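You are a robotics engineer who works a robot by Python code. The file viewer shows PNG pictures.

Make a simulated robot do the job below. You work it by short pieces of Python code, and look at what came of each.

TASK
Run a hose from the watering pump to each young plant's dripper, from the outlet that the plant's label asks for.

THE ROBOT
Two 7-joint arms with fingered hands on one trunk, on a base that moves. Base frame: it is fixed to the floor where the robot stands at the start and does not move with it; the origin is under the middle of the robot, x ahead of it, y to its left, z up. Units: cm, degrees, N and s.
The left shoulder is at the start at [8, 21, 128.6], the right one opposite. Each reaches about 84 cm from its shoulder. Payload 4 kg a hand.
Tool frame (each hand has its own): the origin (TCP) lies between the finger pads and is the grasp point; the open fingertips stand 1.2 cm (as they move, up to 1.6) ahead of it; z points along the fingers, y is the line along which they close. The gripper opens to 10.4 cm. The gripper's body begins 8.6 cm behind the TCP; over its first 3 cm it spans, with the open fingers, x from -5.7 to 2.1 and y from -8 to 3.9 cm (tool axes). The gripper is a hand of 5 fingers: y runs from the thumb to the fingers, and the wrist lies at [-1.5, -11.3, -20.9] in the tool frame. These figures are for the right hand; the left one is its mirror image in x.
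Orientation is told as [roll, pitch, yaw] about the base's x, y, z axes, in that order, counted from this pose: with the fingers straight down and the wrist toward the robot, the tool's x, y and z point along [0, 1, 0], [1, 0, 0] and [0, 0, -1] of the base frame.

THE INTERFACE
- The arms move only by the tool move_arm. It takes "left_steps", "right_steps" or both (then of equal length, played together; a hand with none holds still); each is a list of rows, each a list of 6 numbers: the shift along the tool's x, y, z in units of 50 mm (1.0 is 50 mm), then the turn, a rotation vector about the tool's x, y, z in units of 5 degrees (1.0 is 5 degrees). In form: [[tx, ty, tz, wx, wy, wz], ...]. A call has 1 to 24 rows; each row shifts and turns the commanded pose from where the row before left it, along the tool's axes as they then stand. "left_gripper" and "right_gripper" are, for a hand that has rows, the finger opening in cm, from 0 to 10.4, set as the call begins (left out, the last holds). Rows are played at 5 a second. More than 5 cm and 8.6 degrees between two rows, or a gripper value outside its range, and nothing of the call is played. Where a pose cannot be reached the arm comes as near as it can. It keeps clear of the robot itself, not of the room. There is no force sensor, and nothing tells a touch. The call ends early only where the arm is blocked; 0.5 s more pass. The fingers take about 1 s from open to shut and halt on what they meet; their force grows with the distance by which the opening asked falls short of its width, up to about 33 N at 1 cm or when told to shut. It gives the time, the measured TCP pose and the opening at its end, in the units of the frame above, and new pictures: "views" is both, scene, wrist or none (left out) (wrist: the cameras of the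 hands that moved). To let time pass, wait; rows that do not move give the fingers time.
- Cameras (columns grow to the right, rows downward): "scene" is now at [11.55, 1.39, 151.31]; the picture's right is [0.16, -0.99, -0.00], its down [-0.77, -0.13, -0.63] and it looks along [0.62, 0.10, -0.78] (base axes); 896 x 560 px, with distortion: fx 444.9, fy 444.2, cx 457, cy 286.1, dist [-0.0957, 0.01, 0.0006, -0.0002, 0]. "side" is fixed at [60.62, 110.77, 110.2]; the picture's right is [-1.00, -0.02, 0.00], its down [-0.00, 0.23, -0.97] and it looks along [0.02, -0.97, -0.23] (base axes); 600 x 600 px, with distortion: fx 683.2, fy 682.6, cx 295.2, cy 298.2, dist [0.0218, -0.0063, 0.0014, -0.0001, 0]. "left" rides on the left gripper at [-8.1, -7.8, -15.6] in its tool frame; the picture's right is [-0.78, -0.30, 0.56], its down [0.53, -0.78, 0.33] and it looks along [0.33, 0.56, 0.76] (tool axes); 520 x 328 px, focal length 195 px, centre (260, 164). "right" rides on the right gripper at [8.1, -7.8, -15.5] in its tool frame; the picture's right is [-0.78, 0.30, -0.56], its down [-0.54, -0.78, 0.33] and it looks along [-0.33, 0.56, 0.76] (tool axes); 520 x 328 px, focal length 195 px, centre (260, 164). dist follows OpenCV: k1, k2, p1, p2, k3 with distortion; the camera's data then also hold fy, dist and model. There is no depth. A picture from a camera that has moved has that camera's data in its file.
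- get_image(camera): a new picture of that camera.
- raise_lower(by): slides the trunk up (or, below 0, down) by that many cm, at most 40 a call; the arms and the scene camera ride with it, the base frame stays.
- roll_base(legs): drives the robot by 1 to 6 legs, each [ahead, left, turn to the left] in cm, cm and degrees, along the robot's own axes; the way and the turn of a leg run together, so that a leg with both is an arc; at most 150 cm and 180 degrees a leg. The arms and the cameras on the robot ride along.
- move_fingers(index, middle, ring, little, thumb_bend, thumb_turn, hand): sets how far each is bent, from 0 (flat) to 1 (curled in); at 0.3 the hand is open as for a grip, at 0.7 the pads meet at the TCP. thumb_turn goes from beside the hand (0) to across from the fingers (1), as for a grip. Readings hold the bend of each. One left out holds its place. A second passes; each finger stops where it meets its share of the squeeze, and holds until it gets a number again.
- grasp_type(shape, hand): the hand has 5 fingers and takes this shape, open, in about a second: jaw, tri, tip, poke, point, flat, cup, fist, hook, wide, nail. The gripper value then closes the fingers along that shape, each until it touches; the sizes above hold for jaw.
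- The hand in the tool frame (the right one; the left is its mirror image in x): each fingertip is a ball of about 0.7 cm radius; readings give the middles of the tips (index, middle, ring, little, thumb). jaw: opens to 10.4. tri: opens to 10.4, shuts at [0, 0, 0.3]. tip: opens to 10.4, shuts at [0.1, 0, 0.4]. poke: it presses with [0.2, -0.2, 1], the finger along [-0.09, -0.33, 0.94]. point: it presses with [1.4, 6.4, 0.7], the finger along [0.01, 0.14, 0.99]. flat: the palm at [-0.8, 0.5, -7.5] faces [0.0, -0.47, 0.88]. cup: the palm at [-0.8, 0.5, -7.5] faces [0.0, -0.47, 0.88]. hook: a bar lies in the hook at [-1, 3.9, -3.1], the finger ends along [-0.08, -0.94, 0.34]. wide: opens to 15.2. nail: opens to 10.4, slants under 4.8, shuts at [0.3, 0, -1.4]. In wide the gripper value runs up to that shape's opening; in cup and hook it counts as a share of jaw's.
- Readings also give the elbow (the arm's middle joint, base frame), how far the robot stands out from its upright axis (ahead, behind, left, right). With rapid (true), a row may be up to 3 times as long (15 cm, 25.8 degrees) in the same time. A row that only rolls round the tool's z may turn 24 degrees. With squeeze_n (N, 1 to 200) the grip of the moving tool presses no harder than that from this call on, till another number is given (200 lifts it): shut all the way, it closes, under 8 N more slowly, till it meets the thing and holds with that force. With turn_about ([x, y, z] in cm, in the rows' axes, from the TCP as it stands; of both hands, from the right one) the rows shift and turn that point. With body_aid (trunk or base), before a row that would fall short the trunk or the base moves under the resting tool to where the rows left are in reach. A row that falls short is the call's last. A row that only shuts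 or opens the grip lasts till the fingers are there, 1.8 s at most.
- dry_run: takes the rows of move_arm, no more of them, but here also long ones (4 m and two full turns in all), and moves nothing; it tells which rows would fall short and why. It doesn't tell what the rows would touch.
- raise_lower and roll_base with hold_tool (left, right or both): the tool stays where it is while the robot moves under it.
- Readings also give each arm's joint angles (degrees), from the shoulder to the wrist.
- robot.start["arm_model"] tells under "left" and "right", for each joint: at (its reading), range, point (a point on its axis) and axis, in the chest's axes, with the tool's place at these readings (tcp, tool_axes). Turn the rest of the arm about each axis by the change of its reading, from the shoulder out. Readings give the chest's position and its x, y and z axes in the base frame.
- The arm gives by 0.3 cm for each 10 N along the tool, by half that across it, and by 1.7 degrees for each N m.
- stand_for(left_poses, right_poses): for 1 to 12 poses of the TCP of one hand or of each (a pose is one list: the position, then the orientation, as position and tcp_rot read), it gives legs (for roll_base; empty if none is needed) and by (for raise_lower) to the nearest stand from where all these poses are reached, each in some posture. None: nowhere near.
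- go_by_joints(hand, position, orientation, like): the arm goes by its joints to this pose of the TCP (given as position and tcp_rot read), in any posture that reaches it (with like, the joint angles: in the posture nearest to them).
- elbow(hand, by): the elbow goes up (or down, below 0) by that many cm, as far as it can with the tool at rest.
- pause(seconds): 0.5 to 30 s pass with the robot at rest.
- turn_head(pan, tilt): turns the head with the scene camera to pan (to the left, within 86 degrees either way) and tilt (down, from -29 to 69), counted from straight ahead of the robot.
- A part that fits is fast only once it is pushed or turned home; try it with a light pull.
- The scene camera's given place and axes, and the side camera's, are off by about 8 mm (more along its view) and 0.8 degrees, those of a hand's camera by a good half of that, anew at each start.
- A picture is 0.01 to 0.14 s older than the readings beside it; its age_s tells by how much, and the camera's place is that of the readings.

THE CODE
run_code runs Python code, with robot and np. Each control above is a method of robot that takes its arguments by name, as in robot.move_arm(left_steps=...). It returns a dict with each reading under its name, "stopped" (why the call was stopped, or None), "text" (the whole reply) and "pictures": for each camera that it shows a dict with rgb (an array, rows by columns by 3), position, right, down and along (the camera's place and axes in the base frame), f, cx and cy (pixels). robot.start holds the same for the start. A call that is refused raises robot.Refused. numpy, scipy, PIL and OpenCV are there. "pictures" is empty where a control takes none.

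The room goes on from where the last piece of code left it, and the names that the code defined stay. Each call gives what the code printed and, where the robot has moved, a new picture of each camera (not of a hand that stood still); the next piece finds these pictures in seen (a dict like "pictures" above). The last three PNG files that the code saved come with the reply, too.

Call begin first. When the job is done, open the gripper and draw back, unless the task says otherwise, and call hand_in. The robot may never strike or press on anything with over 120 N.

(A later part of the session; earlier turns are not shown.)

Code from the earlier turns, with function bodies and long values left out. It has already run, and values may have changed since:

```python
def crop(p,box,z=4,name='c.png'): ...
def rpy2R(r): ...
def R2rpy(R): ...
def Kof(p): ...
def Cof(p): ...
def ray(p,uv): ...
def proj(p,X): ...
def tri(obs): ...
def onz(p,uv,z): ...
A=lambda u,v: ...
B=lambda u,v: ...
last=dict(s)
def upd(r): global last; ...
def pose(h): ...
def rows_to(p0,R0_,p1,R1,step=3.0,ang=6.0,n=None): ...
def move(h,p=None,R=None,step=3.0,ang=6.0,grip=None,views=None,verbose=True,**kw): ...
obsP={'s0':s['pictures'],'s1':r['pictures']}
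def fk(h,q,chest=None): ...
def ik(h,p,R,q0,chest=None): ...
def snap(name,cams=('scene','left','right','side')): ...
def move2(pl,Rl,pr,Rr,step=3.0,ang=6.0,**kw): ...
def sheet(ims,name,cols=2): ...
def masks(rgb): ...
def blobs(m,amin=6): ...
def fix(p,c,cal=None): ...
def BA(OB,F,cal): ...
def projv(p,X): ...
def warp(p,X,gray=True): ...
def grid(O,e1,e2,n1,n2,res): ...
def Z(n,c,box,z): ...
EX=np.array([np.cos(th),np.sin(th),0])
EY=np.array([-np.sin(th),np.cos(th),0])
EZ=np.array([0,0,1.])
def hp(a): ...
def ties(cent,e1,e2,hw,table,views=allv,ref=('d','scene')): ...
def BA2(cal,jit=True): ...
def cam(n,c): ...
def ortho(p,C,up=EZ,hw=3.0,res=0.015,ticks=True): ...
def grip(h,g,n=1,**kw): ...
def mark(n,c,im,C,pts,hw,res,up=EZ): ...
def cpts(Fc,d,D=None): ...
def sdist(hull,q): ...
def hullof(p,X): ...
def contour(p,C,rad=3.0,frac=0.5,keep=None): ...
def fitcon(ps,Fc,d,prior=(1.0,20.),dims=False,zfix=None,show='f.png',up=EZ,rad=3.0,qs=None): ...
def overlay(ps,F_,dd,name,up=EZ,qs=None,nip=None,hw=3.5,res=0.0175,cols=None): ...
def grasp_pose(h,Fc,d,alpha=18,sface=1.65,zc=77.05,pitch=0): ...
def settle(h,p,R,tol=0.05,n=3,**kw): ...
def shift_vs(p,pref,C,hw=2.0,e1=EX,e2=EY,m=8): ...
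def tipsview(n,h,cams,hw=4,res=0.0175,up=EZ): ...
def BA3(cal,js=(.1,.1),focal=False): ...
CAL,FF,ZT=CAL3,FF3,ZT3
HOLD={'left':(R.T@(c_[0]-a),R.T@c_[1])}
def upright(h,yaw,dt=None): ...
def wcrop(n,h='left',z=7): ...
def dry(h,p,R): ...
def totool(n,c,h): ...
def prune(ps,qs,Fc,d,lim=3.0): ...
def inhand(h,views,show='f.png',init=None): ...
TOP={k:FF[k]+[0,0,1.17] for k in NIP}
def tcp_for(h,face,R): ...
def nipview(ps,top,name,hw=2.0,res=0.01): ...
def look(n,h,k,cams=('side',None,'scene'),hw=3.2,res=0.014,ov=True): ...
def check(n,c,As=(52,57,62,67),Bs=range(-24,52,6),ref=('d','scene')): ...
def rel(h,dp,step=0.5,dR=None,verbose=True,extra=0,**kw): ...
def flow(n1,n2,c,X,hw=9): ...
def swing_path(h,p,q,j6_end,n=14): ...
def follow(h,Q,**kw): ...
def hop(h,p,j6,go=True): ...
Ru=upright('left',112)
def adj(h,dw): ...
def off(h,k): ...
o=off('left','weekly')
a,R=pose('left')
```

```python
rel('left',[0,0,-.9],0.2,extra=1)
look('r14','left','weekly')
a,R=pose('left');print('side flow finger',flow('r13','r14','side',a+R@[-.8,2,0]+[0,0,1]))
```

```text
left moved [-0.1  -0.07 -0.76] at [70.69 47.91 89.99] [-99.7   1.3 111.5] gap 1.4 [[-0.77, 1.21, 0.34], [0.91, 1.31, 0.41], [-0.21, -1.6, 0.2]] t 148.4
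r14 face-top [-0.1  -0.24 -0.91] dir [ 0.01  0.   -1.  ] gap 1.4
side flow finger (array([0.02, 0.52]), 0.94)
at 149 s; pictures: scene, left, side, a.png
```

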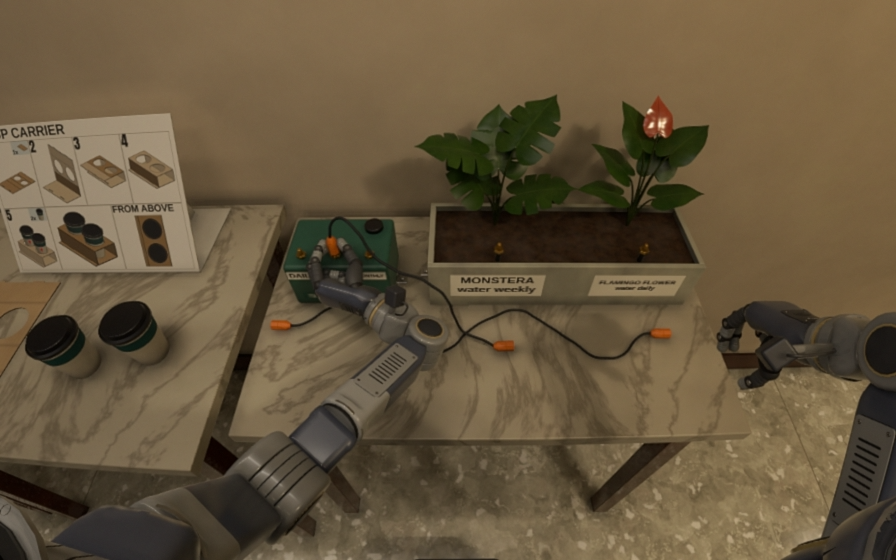

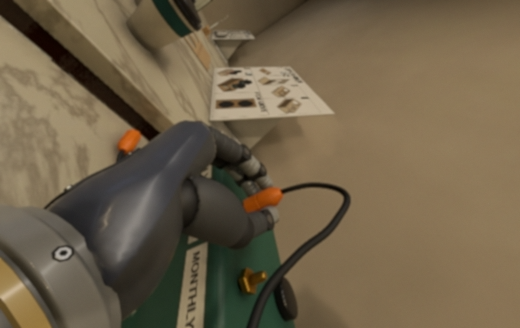

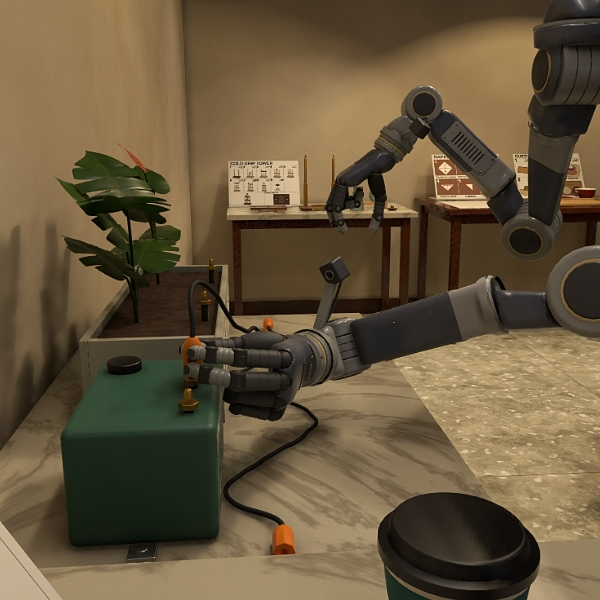

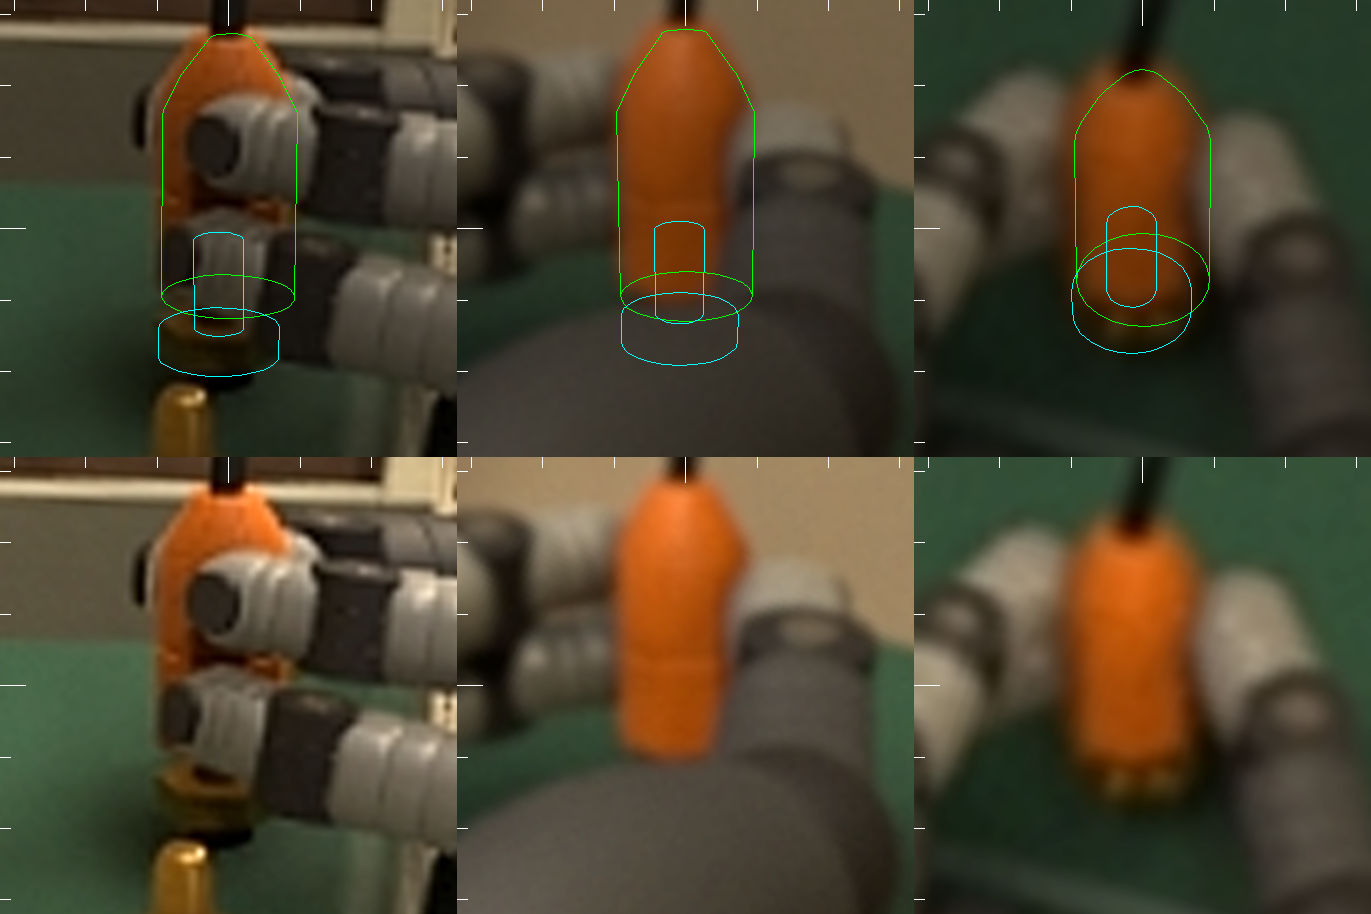

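```python
def topz(n,k,c='side'):
    p=cam(n,c);v=TOP[k]-p['position'];e1=np.cross(-EZ,v);e1/=np.linalg.norm(e1)
    G=grid(TOP[k]-1.2*e1+5.5*EZ,e1,-EZ,120,300,.02);f=warp(p,G,False).astype(float);o=(f[...,0]-1.25*f[...,1])>22
    w=o.sum(1)*.02;i=np.argmax(w>1.2);xs=np.nonzero(o[i])[0]
    return round(5.5-i*.02,2),round(xs.mean()*.02-1.2,2)
for n in('r12','r13','r14'):print(n,topz(n,'weekly'))
grip('left',0,2,squeeze_n=20)
for i in range(2):
    rel('left',[0,0,-.35],0.2,extra=1);snap('r15',('side',));print(topz('r15','weekly'))
look('r15','left','weekly')
```

```text
r12 (np.float64(4.36), np.float64(0.04))
r13 (np.float64(3.38), np.float64(0.14))
r14 (np.float64(2.78), np.float64(0.16))
gap 1.15 tips [[-0.88, 1.26, 0.35], [0.8, 1.2, 0.41], [-0.08, -1.59, 0.3]] [0.66, 0.66, 1.0, 1.0, 0.64, 1.0]
left moved [ 0.01  0.18 -0.12] at [70.72 48.08 89.85] [-99.9   1.3 111.6] gap 1.14 [[-0.83, 1.23, 0.41], [0.86, 1.25, 0.46], [-0.24, -1.59, 0.31]] t 150.5
(np.float64(2.66), np.float64(0.08))
left moved [ 0.05 -0.1  -0.33] at [70.77 47.98 89.52] [-99.9   1.3 111.5] gap 1.09 [[-0.83, 1.23, 0.41], [0.72, 1.18, 0.42], [-0.13, -1.66, 0.28]] t 151.6
(np.float64(2.24), np.float64(0.08))
r15 face-top [-0.01 -0.17 -1.38] dir [ 0.01  0.   -1.  ] gap 1.09
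at 152 s; pictures: scene, left, side, a.png
```

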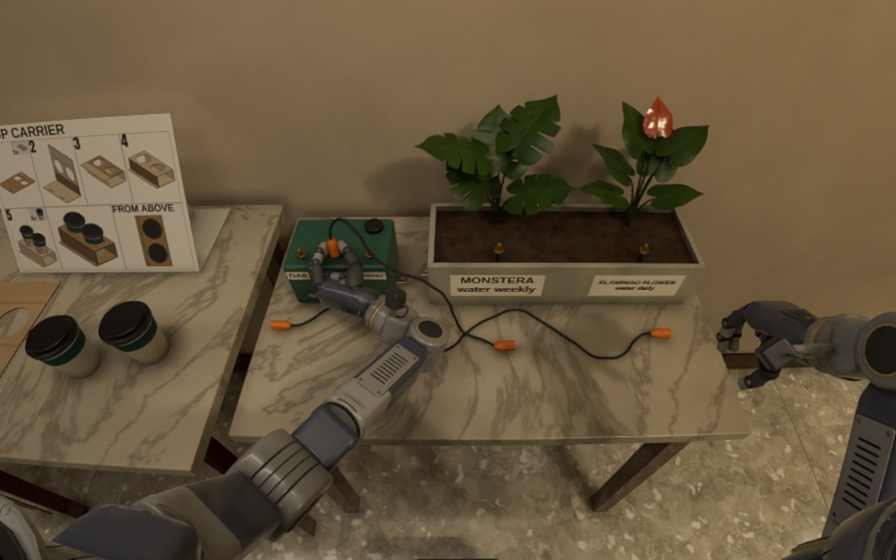

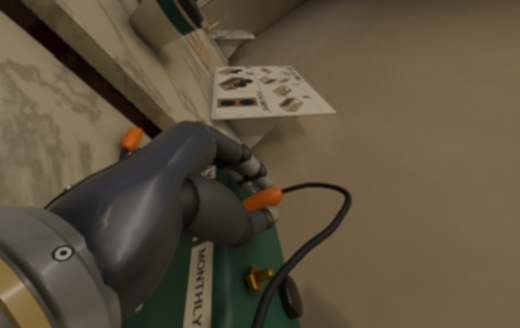

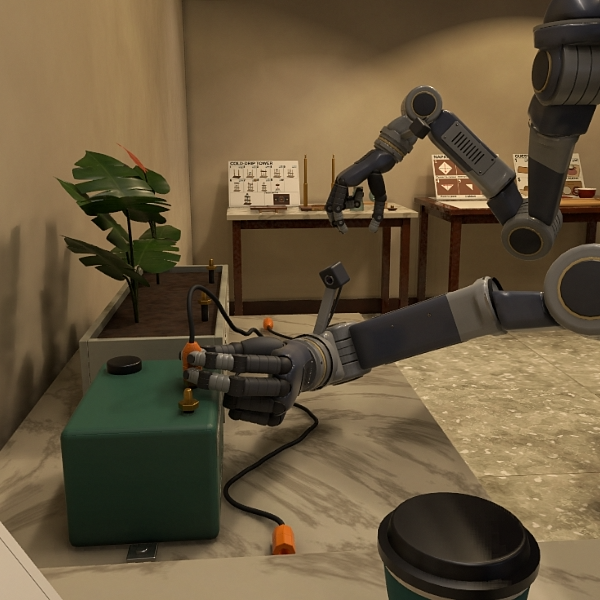

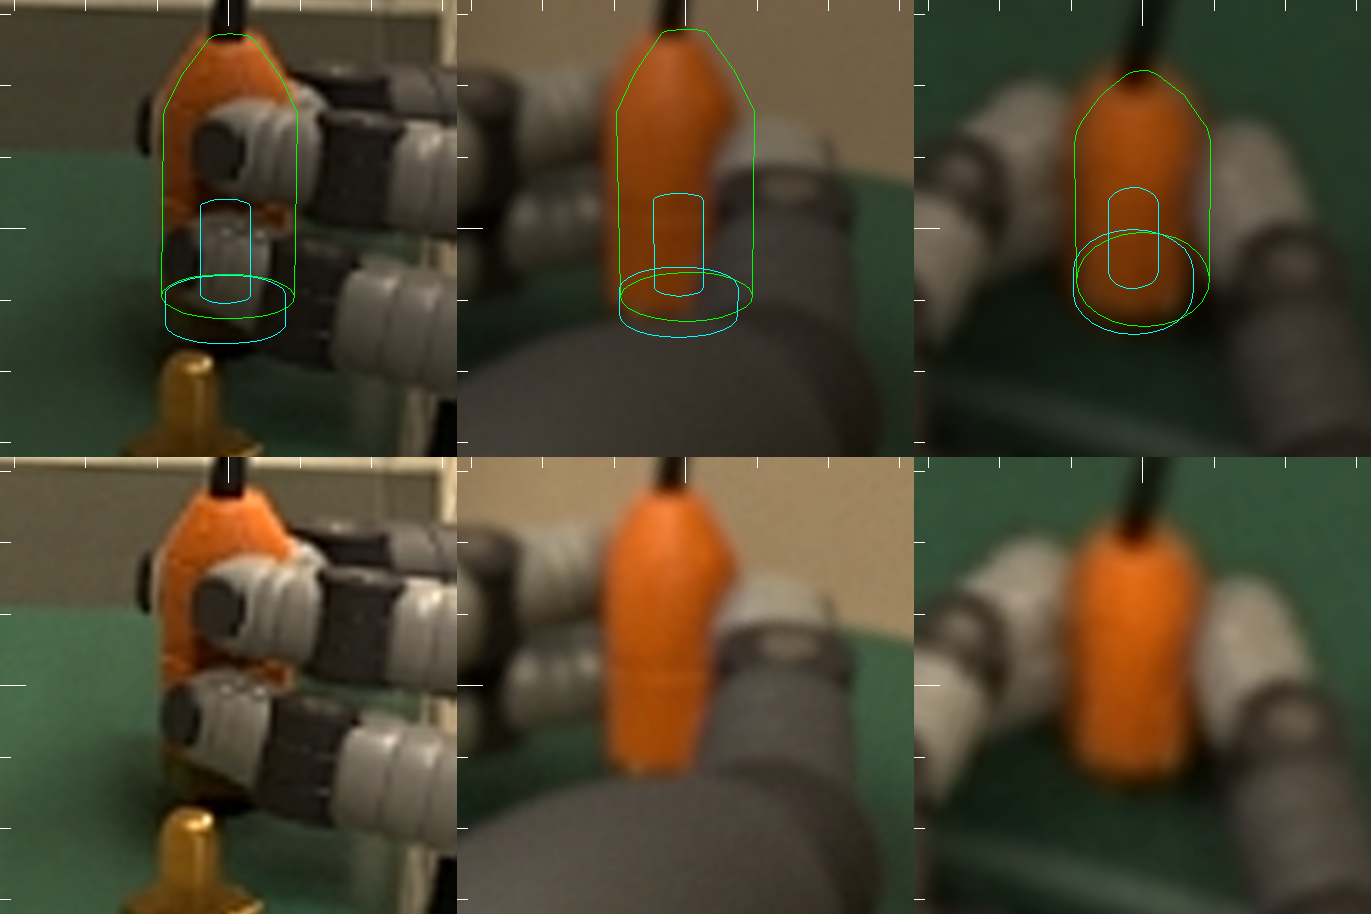

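```python
rel('left',[0,0,-.25],0.2,extra=1);snap('r16',('side',));print('push',topz('r16','weekly'))
rel('left',[0,0,.8],0.2,extra=1);snap('r16',('side',));print('neutral',topz('r16','weekly'))
rel('left',[0,0,.25],0.2,extra=1);snap('r16',('side',));print('pull',topz('r16','weekly'))
rel('left',[0,0,-.4],0.2,extra=1);snap('r16',('side',));print('back',topz('r16','weekly'))
```

```text
left moved [0.07 0.02 0.  ] at [70.84 48.   89.52] [-100.1    1.4  111.6] gap 1.09 [[-0.83, 1.23, 0.41], [0.72, 1.18, 0.42], [-0.13, -1.66, 0.28]] t 152.3
push (np.float64(2.22), np.float64(0.06))
left moved [ 0.08 -0.06  0.17] at [70.92 47.94 89.69] [-99.4   1.3 111.6] gap 1.08 [[-0.83, 1.23, 0.41], [0.72, 1.18, 0.42], [-0.04, -1.57, 0.3]] t 153.4
neutral (np.float64(2.24), np.float64(0.06))
left moved [-0.05  0.06  0.  ] at [70.87 48.   89.69] [-99.3   1.4 111.3] gap 1.1 [[-0.83, 1.23, 0.41], [0.9, 1.17, 0.42], [-0.04, -1.57, 0.3]] t 154.1
pull (np.float64(2.26), np.float64(0.06))
left moved [-0.09  0.04 -0.06] at [70.78 48.04 89.63] [-99.7   1.4 111.4] gap 1.09 [[-0.83, 1.23, 0.41], [0.79, 1.22, 0.45], [-0.04, -1.57, 0.3]] t 155.0
back (np.float64(2.24), np.float64(0.06))
at 155 s; pictures: scene, side
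```

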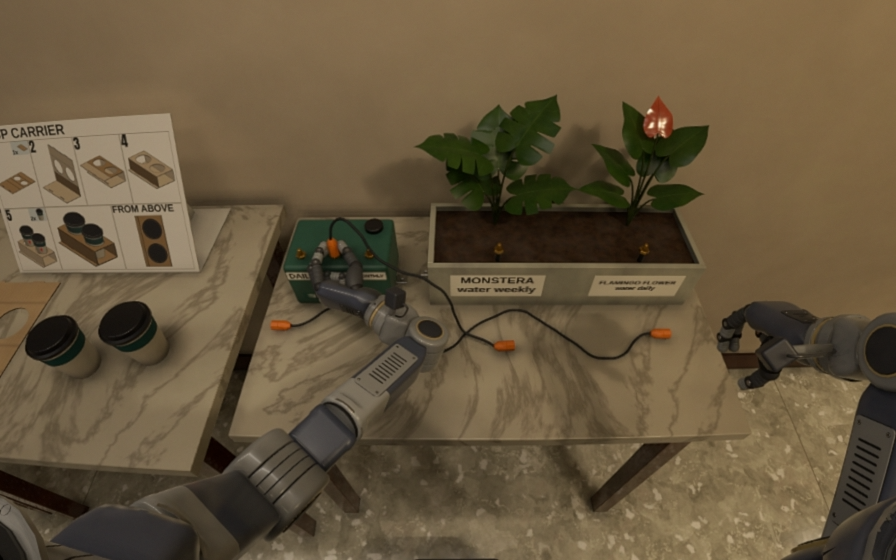

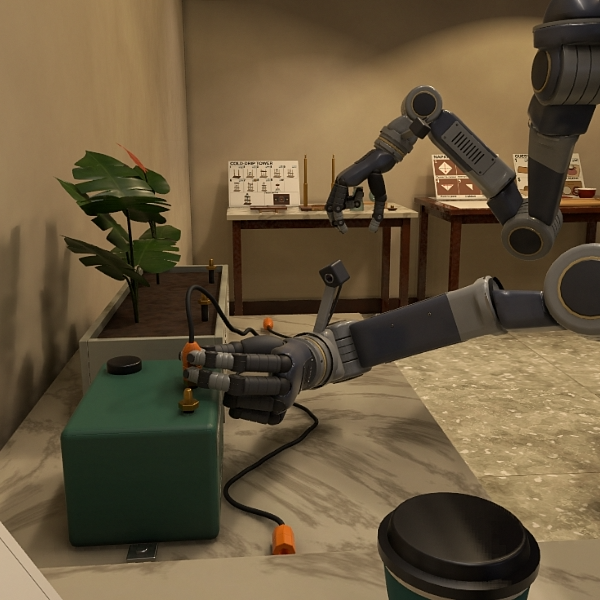

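```python
grip('left',3.6,4)
a,R=pose('left');z=R[:,2].copy();z[2]=0;z/=np.linalg.norm(z)
rel('left',[0,0,0.5]-3*z,0.7);rel('left',[0,0,2]-6*z,1.5)
snap('r17');print(topz('r17','weekly'))
def seated(n,k,cams,name='a.png'):
    sheet([np.clip(ortho(cam(n,c),TOP[k]+[0,0,.3],EZ,3.2,.014)*1.4,0,255).astype(np.uint8) for c in cams],name,len(cams))
seated('r17','weekly',('side','left','scene'))
```

```text
gap 3.64 tips [[-0.83, 2.62, 0.38], [0.9, 2.52, 0.39], [-0.02, -2.64, 0.27]] [0.57, 0.56, 0.95, 0.96, 0.55, 1.0]
left moved [-2.72 -1.14  0.59] at [67.94 46.89 89.92] [-99.2   1.3 111.4] gap 3.64 [[-0.83, 2.62, 0.38], [0.9, 2.52, 0.39], [-0.02, -2.64, 0.27]] t 158.1
left moved [-5.57 -2.3   2.02] at [62.37 44.59 91.94] [-99.2   1.3 111.3] gap 3.64 [[-0.83, 2.62, 0.38], [0.9, 2.52, 0.39], [-0.02, -2.64, 0.27]] t 159.5
(np.float64(2.26), np.float64(0.06))
at 160 s; pictures: scene, left, side, a.png
```

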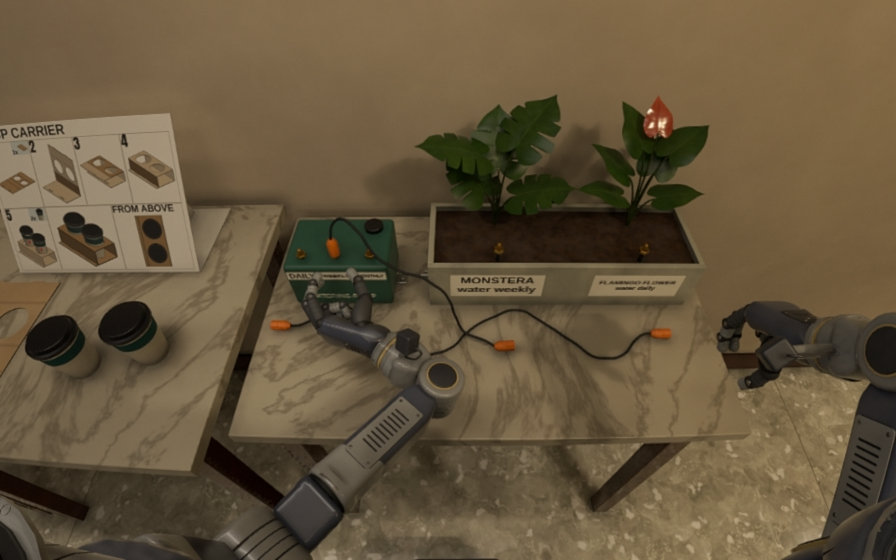

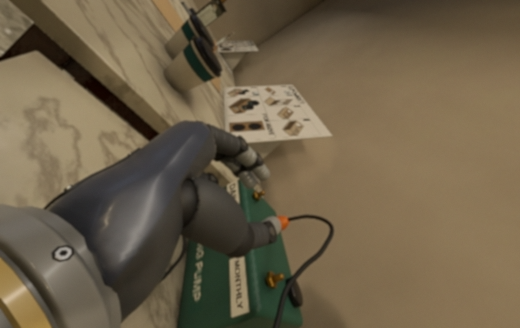

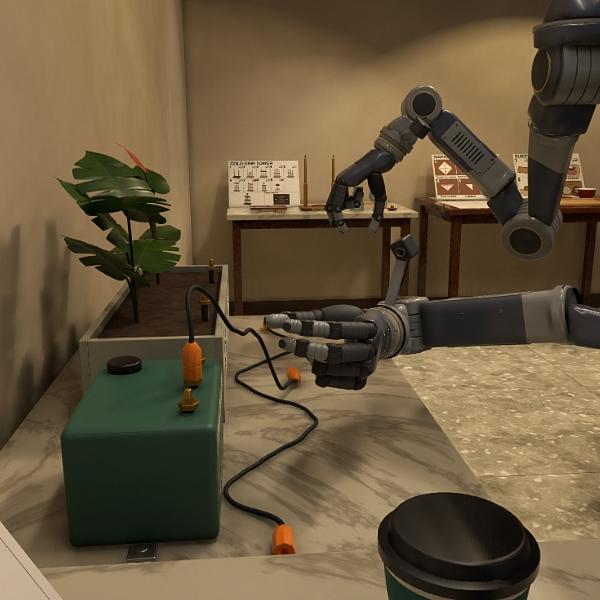

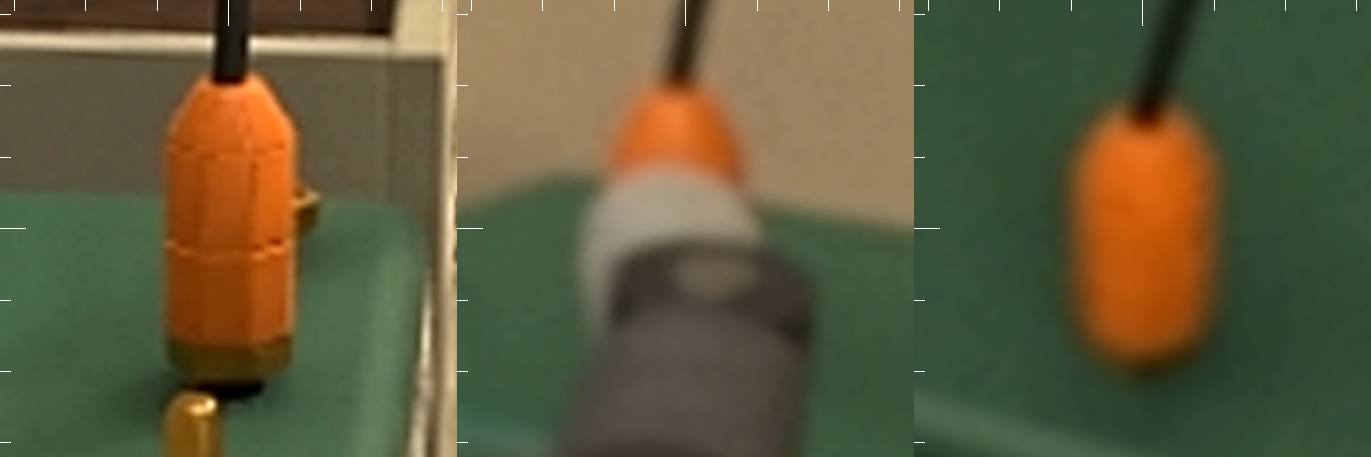

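```python
move('left',[58,47,97],[-93,2,80],step=2)
hop('left',[59,48,98],-35)
move('left',[54,46,97],[-30,0,20])
snap('u0')
S2c=onz(cam('u0','scene'),(504,345),ZT+.95);print(S2c)
S2=fitcon([cam('u0',c) for c in('scene','side','left','right')],S2c-1.7*EY,-EY,show='f.png');print(S2)
gp,gR=grasp_pose('right',S2[0],S2[1],alpha=2,zc=ZT+1.0,pitch=-1.5);print(gp,R2rpy(gR));dry('right',gp+[0,0,4],gR)
```

```text
left at [58.09 47.05 96.97] [-93.2   1.7  80.2] gap 3.64 err [ 0.09  0.05 -0.03] j [ 19. -15. -24. 105.  83.  26.   4.]
to [ 49.  -8. -24.  99.  91. -35.   4.] [59. 48. 98.] [-97.1    2.08  49.03] elbow [10.46 37.15 91.19] path box [57.8  47.03 97.03] [60.38 48.   98.  ]
[58.95, 48.11, 97.99] [-97.2, 1.9, 49.0] [47.3, -8.3, -22.1, 99.9, 91.7, -35.1, 3.4] 3.64 163.0
left at [53.98 45.95 96.93] [-29.9   0.2  20. ] gap 3.64 err [-0.02 -0.05 -0.07] j [ 40.  20. -24. 117.  32. -93.  24.]
[62.04 16.72 76.79]
(array([62.26, 15.05, 76.8 ]), array([ 0.17, -0.99, -0.01]))
[61.97 16.68 77.19] [-2.   -1.5   9.65]
every row is in reach
right fingertips at the last pose, as now bent (base frame): [[64.4, 18.0, 80.8], [64.7, 16.3, 80.9], [61.4, 14.2, 86.8], [61.5, 13.2, 87.5], [59.1, 16.2, 80.8]]
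at 166 s; pictures: scene, left, side, f.png
```

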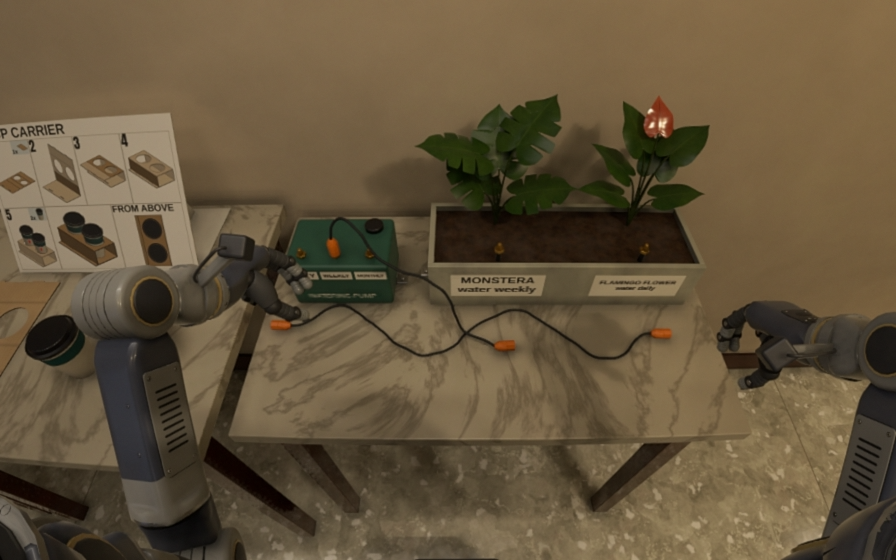

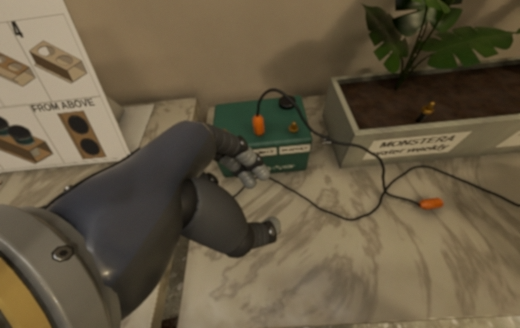

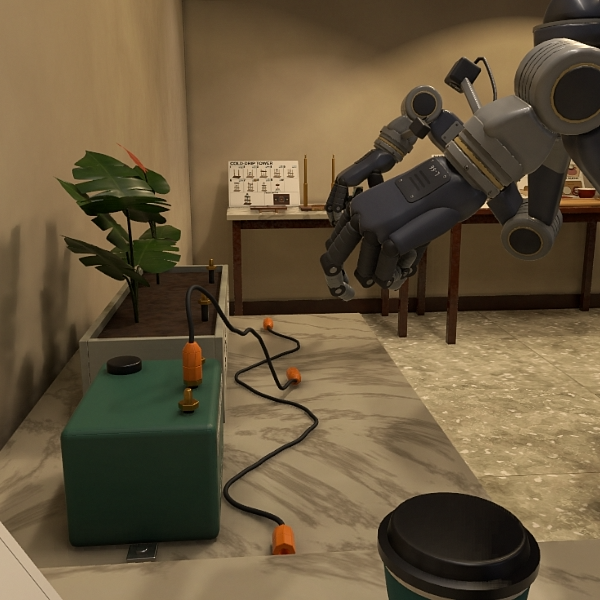

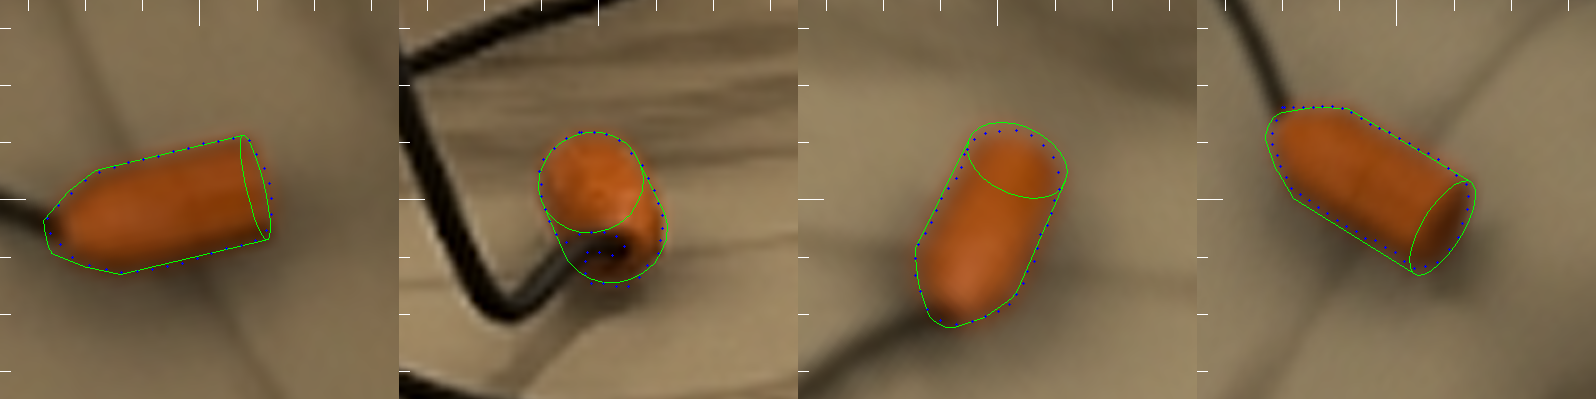

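```python
gp,gR=grasp_pose('right',S2[0],S2[1],alpha=2,zc=ZT+1.0,pitch=-1.5,sface=1.6)
move('right',gp+[-3,-3,10],gR,grip=3.5);move('right',gp+[0,0,2.4],gR,step=1.2)
snap('u1')
print(fitcon([cam('u1',c) for c in('side','right','left')],*S2,show='f.png',zfix=ZT+.97))
sheet(tipsview('u1','right',['side','right','left']),'a.png',3)
```

```text
right at [58.99 13.63 87.18] [-1.9 -1.6  9.5] gap 3.37 err [ 0.01 -0.   -0.01] j [ 40.  29. -70. 107.   6. -83.  33.]
right at [61.93 16.6  79.42] [-2.  -1.4 10. ] gap 3.37 err [-0.05 -0.03 -0.17] j [ 33.  29. -71.  90.   3. -69.  38.]
(array([62.34, 14.99, 76.85]), array([ 0.16, -0.99,  0.01]))
at 171 s; pictures: scene, right, side, f.png, a.png
```

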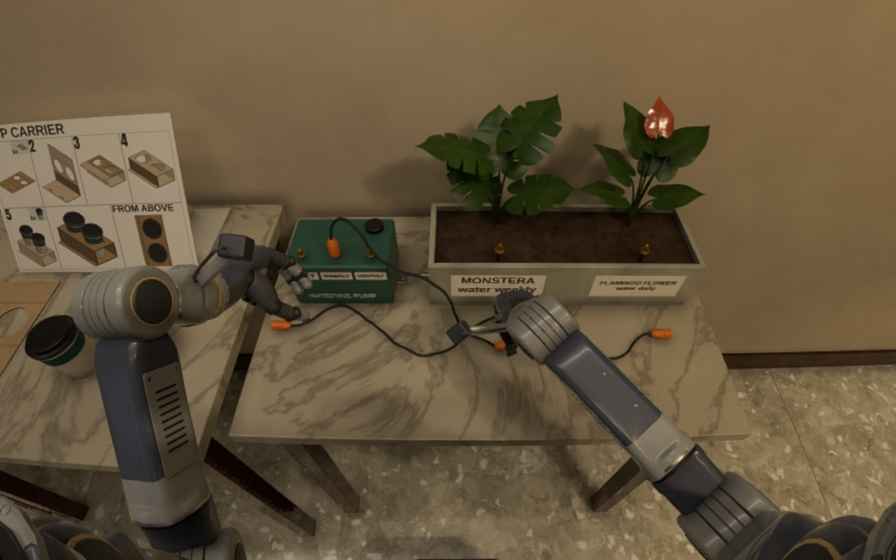

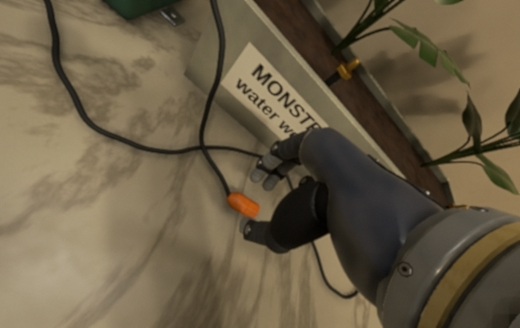

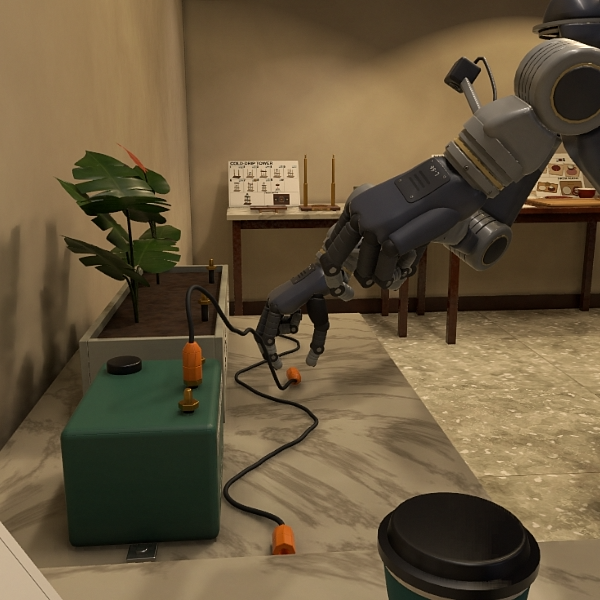

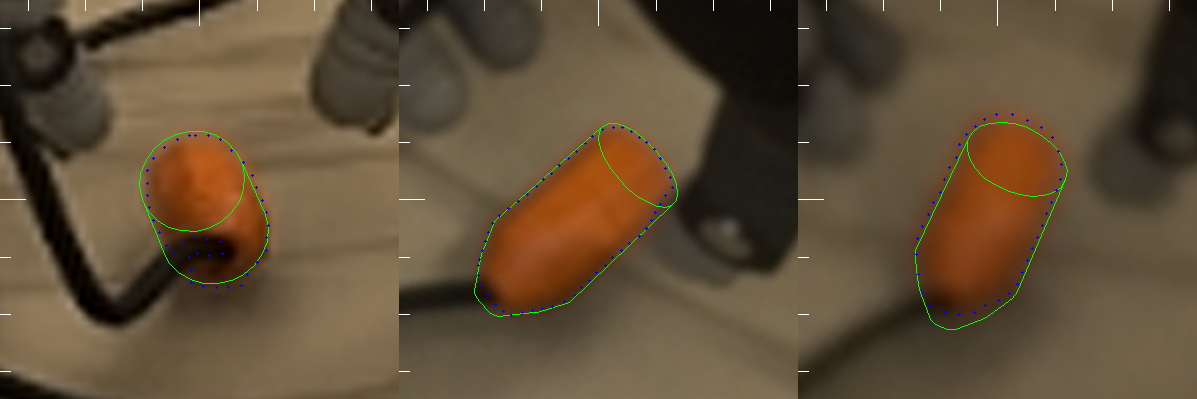

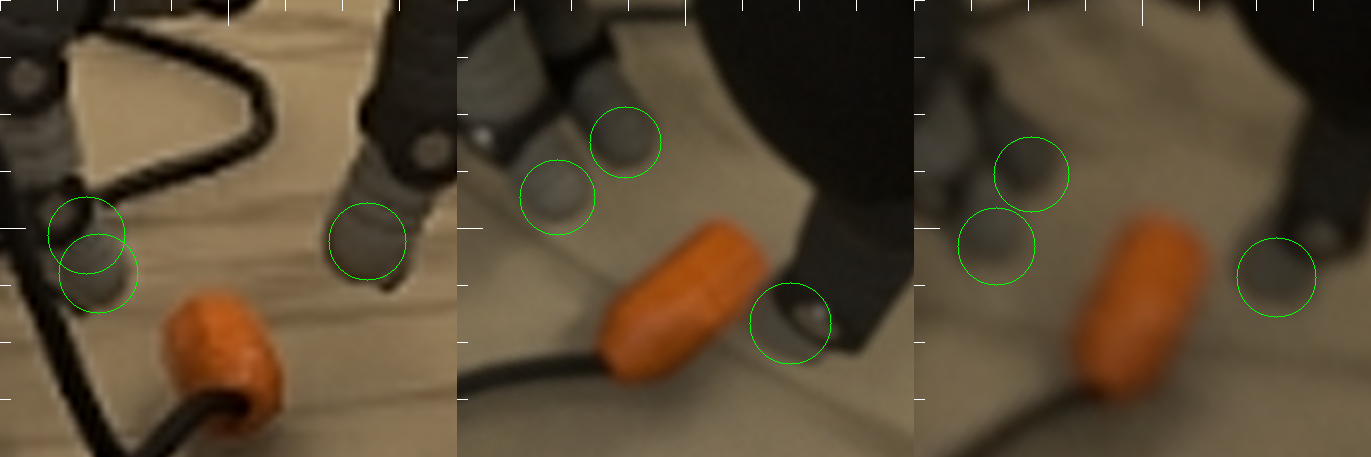

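```python
def touchdown(h,first,c='side',step=0.2,nmax=5,pt=(0,-2.5,-.3)):
    rel(h,first,0.6,extra=1);snap('td0',(c,))
    for i in range(nmax):
        a,R=pose(h);rel(h,[0,0,-step],extra=1);snap('td1',(c,))
        f=flow('td0','td1',c,a+R@np.array(pt),hw=6);print('   flow',f);obsP['td0']=obsP['td1']
        if f[0][1]<step*0.4: break
touchdown('right',[0.05,0,-1.85])
snap('u2');sheet(tipsview('u2','right',['side','right','left']),'a.png',3)
```

```text
right moved [ 0.02  0.02 -1.69] at [61.95 16.62 77.73] [-2.  -1.5 10.1] gap 3.37 [[0.89, 2.41, 0.45], [-0.84, 2.38, 0.37], [0.06, -2.48, 0.29]] t 172.3
right moved [-0.08  0.06 -0.28] at [61.87 16.68 77.45] [-2.  -1.5 10. ] gap 3.37 [[0.89, 2.41, 0.45], [-0.84, 2.38, 0.37], [0.06, -2.48, 0.29]] t 172.9
   flow (array([0.03, 0.23]), 0.98)
right moved [ 0.03 -0.22 -0.22] at [61.9  16.46 77.23] [-2.  -1.5 10. ] gap 3.37 [[0.89, 2.41, 0.45], [-0.84, 2.38, 0.37], [0.06, -2.48, 0.29]] t 173.4
   flow (array([0.03, 0.12]), 0.99)
right moved [-0.02  0.01  0.09] at [61.88 16.47 77.32] [-2.  -1.5 10. ] gap 3.4 [[0.89, 2.41, 0.45], [-0.84, 2.38, 0.37], [0.0, -2.61, 0.33]] t 173.9
   flow (array([0., 0.]), 1.0)
at 174 s; pictures: scene, right, side, a.png
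```

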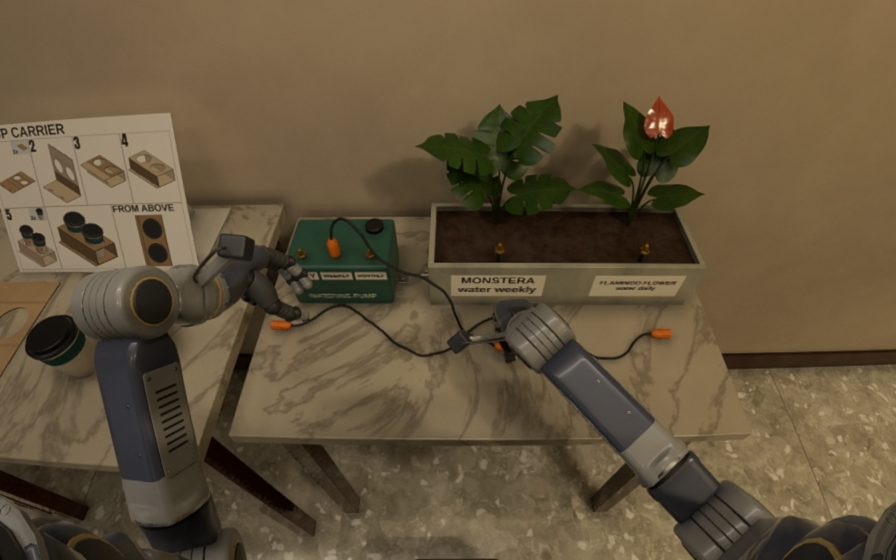

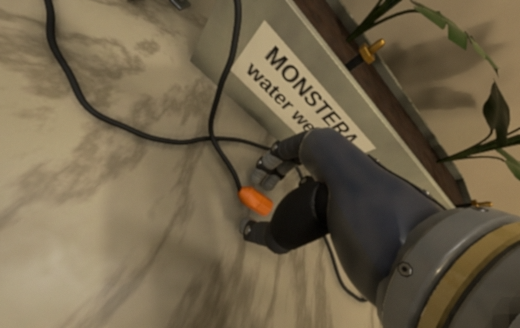

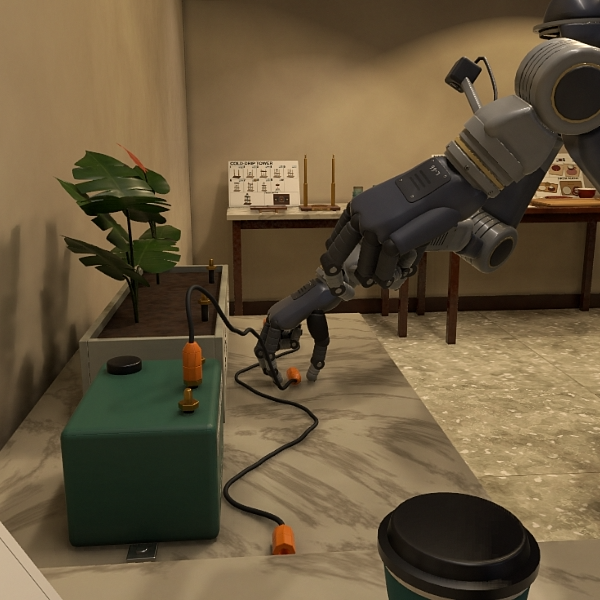

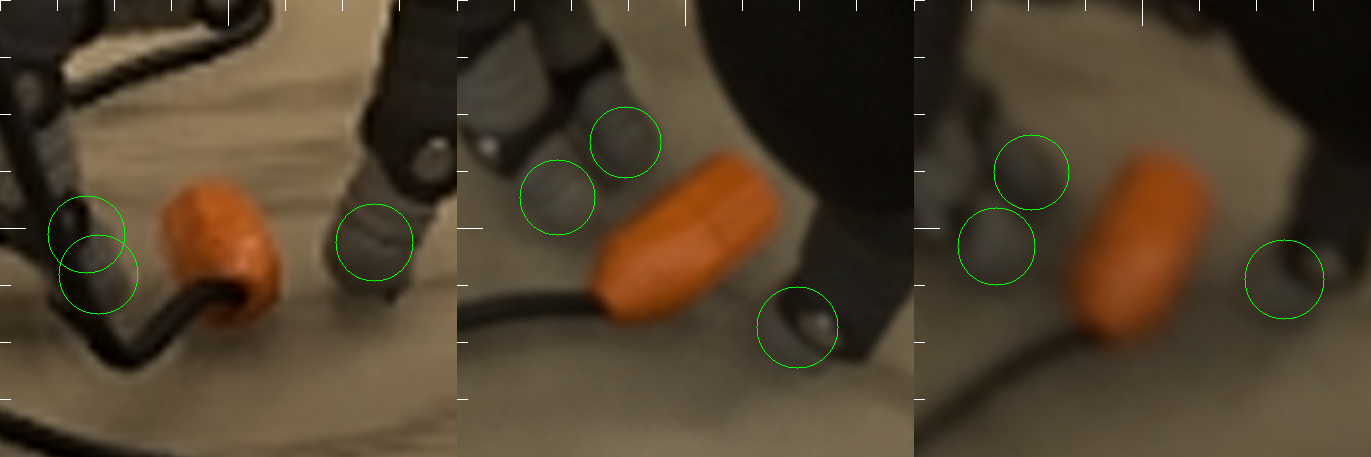

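```python
rel('right',[0,0,0.1])
grip('right',0,6,squeeze_n=9);snap('u3',('right',))
rel('right',[0,0,2],0.6)
snap('u4');sheet(tipsview('u4','right',['side','right','left']),'a.png',3)
H=inhand('right',[('u4','side'),('u4','right'),('u4','left')],init=(np.array([-1.6,0,.4]),np.array([-1,0,0.])))
```

```text
right moved [0. 0. 0.] at [61.88 16.47 77.32] [-2.  -1.4 10. ] gap 3.4 [[0.89, 2.41, 0.45], [-0.84, 2.38, 0.37], [0.0, -2.61, 0.33]] t 174.3
gap 1.12 tips [[0.95, 1.27, 0.46], [-0.96, 1.22, 0.36], [-0.09, -1.6, 0.33]] [0.65, 0.66, 1.0, 1.0, 0.65, 1.0]
right moved [0.   0.12 1.98] at [61.87 16.63 79.31] [-2.  -1.5 10. ] gap 1.13 [[0.95, 1.27, 0.46], [-0.96, 1.22, 0.36], [-0.09, -1.6, 0.33]] t 177.5
in hand [-1.51 -0.26  0.5 ] [-1.   -0.07  0.03] tilt [-3.87  1.97]
at 178 s; pictures: scene, right, side, a.png, f.png
```

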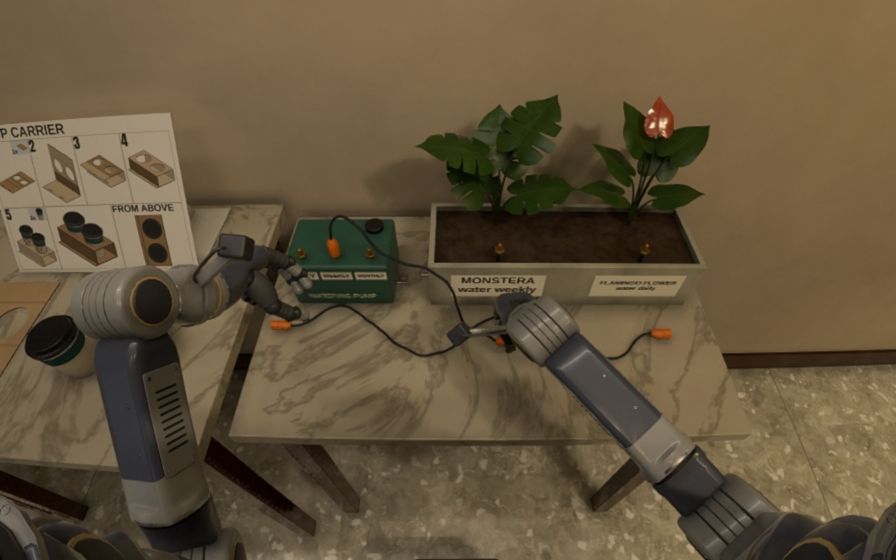

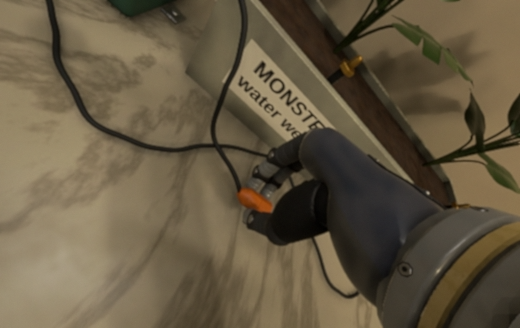

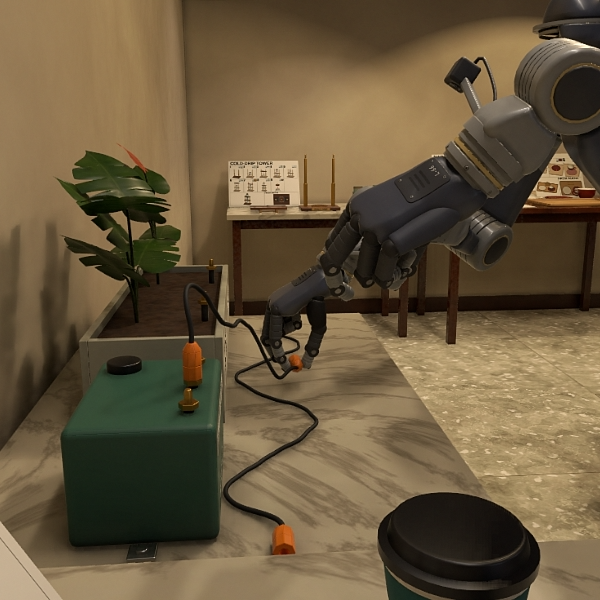

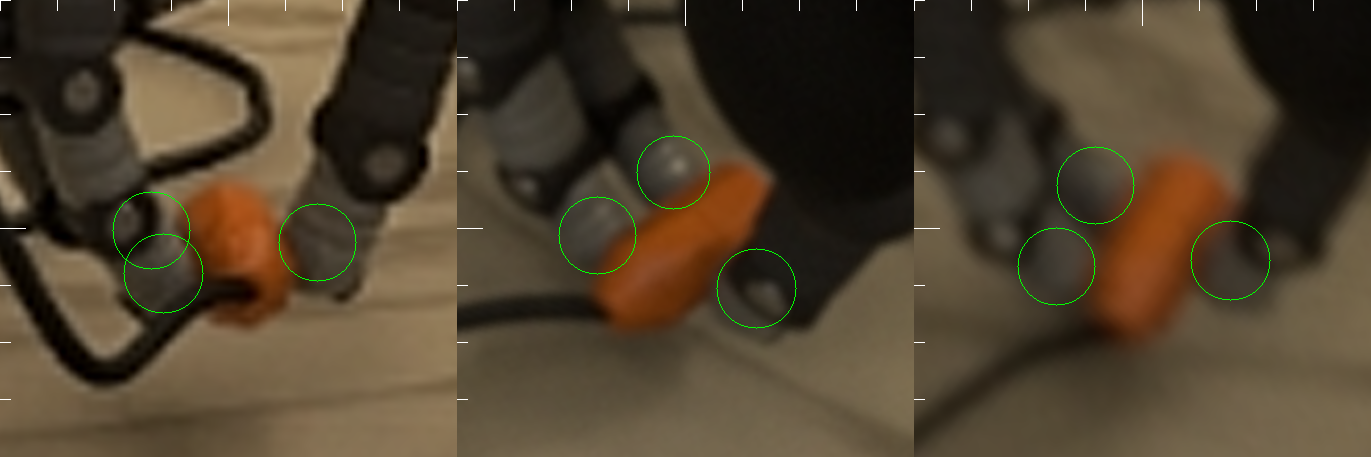

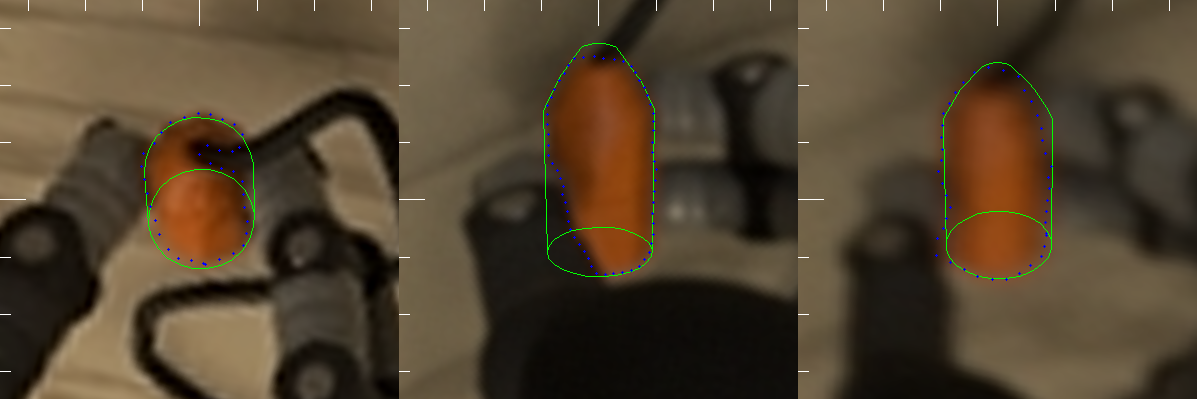

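```python
HOLD['right']=(np.array([-1.55,-.22,.48]),np.array([-.999,-.03,.035]))
move('right',[62,17,88],[25,0,10],step=1.5,ang=5)
for yaw in(30,20,10,0,-10,-20,-30):
    q,e=ik('right',np.array([64,17,95.]),rpy2R([88,0,yaw]),[20,5,-40,95,90,-40,0]);print(yaw,np.round(q),round(e,2),fk('right',q)[2][3])
```

```text
right at [62.13 16.82 88.17] [25.  -0.1 10. ] gap 1.13 err [ 0.13 -0.18  0.17] j [ 43.  30. -61.  98.  34. -68.  29.]
30 [ 28.  39. -31.  48. 108. -82.  -8.] 0.0 [34.64 -7.68 95.94]
20 [ 33.  30. -31.  61. 104. -73.  -3.] 0.0 [30.45 -7.17 93.59]
10 [ 36.  21. -31.  72.  98. -64.   0.] 0.0 [26.49 -5.64 91.89]
0 [ 36.  13. -29.  81.  92. -54.   3.] 0.0 [22.78 -3.52 90.85]
-10 [ 34.   5. -28.  89.  87. -44.   5.] 0.0 [19.36 -1.47 90.45]
-20 [ 32.  -1. -28.  94.  81. -31.   8.] 0.0 [16.35  0.01 90.54]
-30 [ 31.  -6. -33.  98.  72. -16.  14.] 0.0 [14.03  0.91 90.85]
at 179 s; pictures: scene, right, side
```

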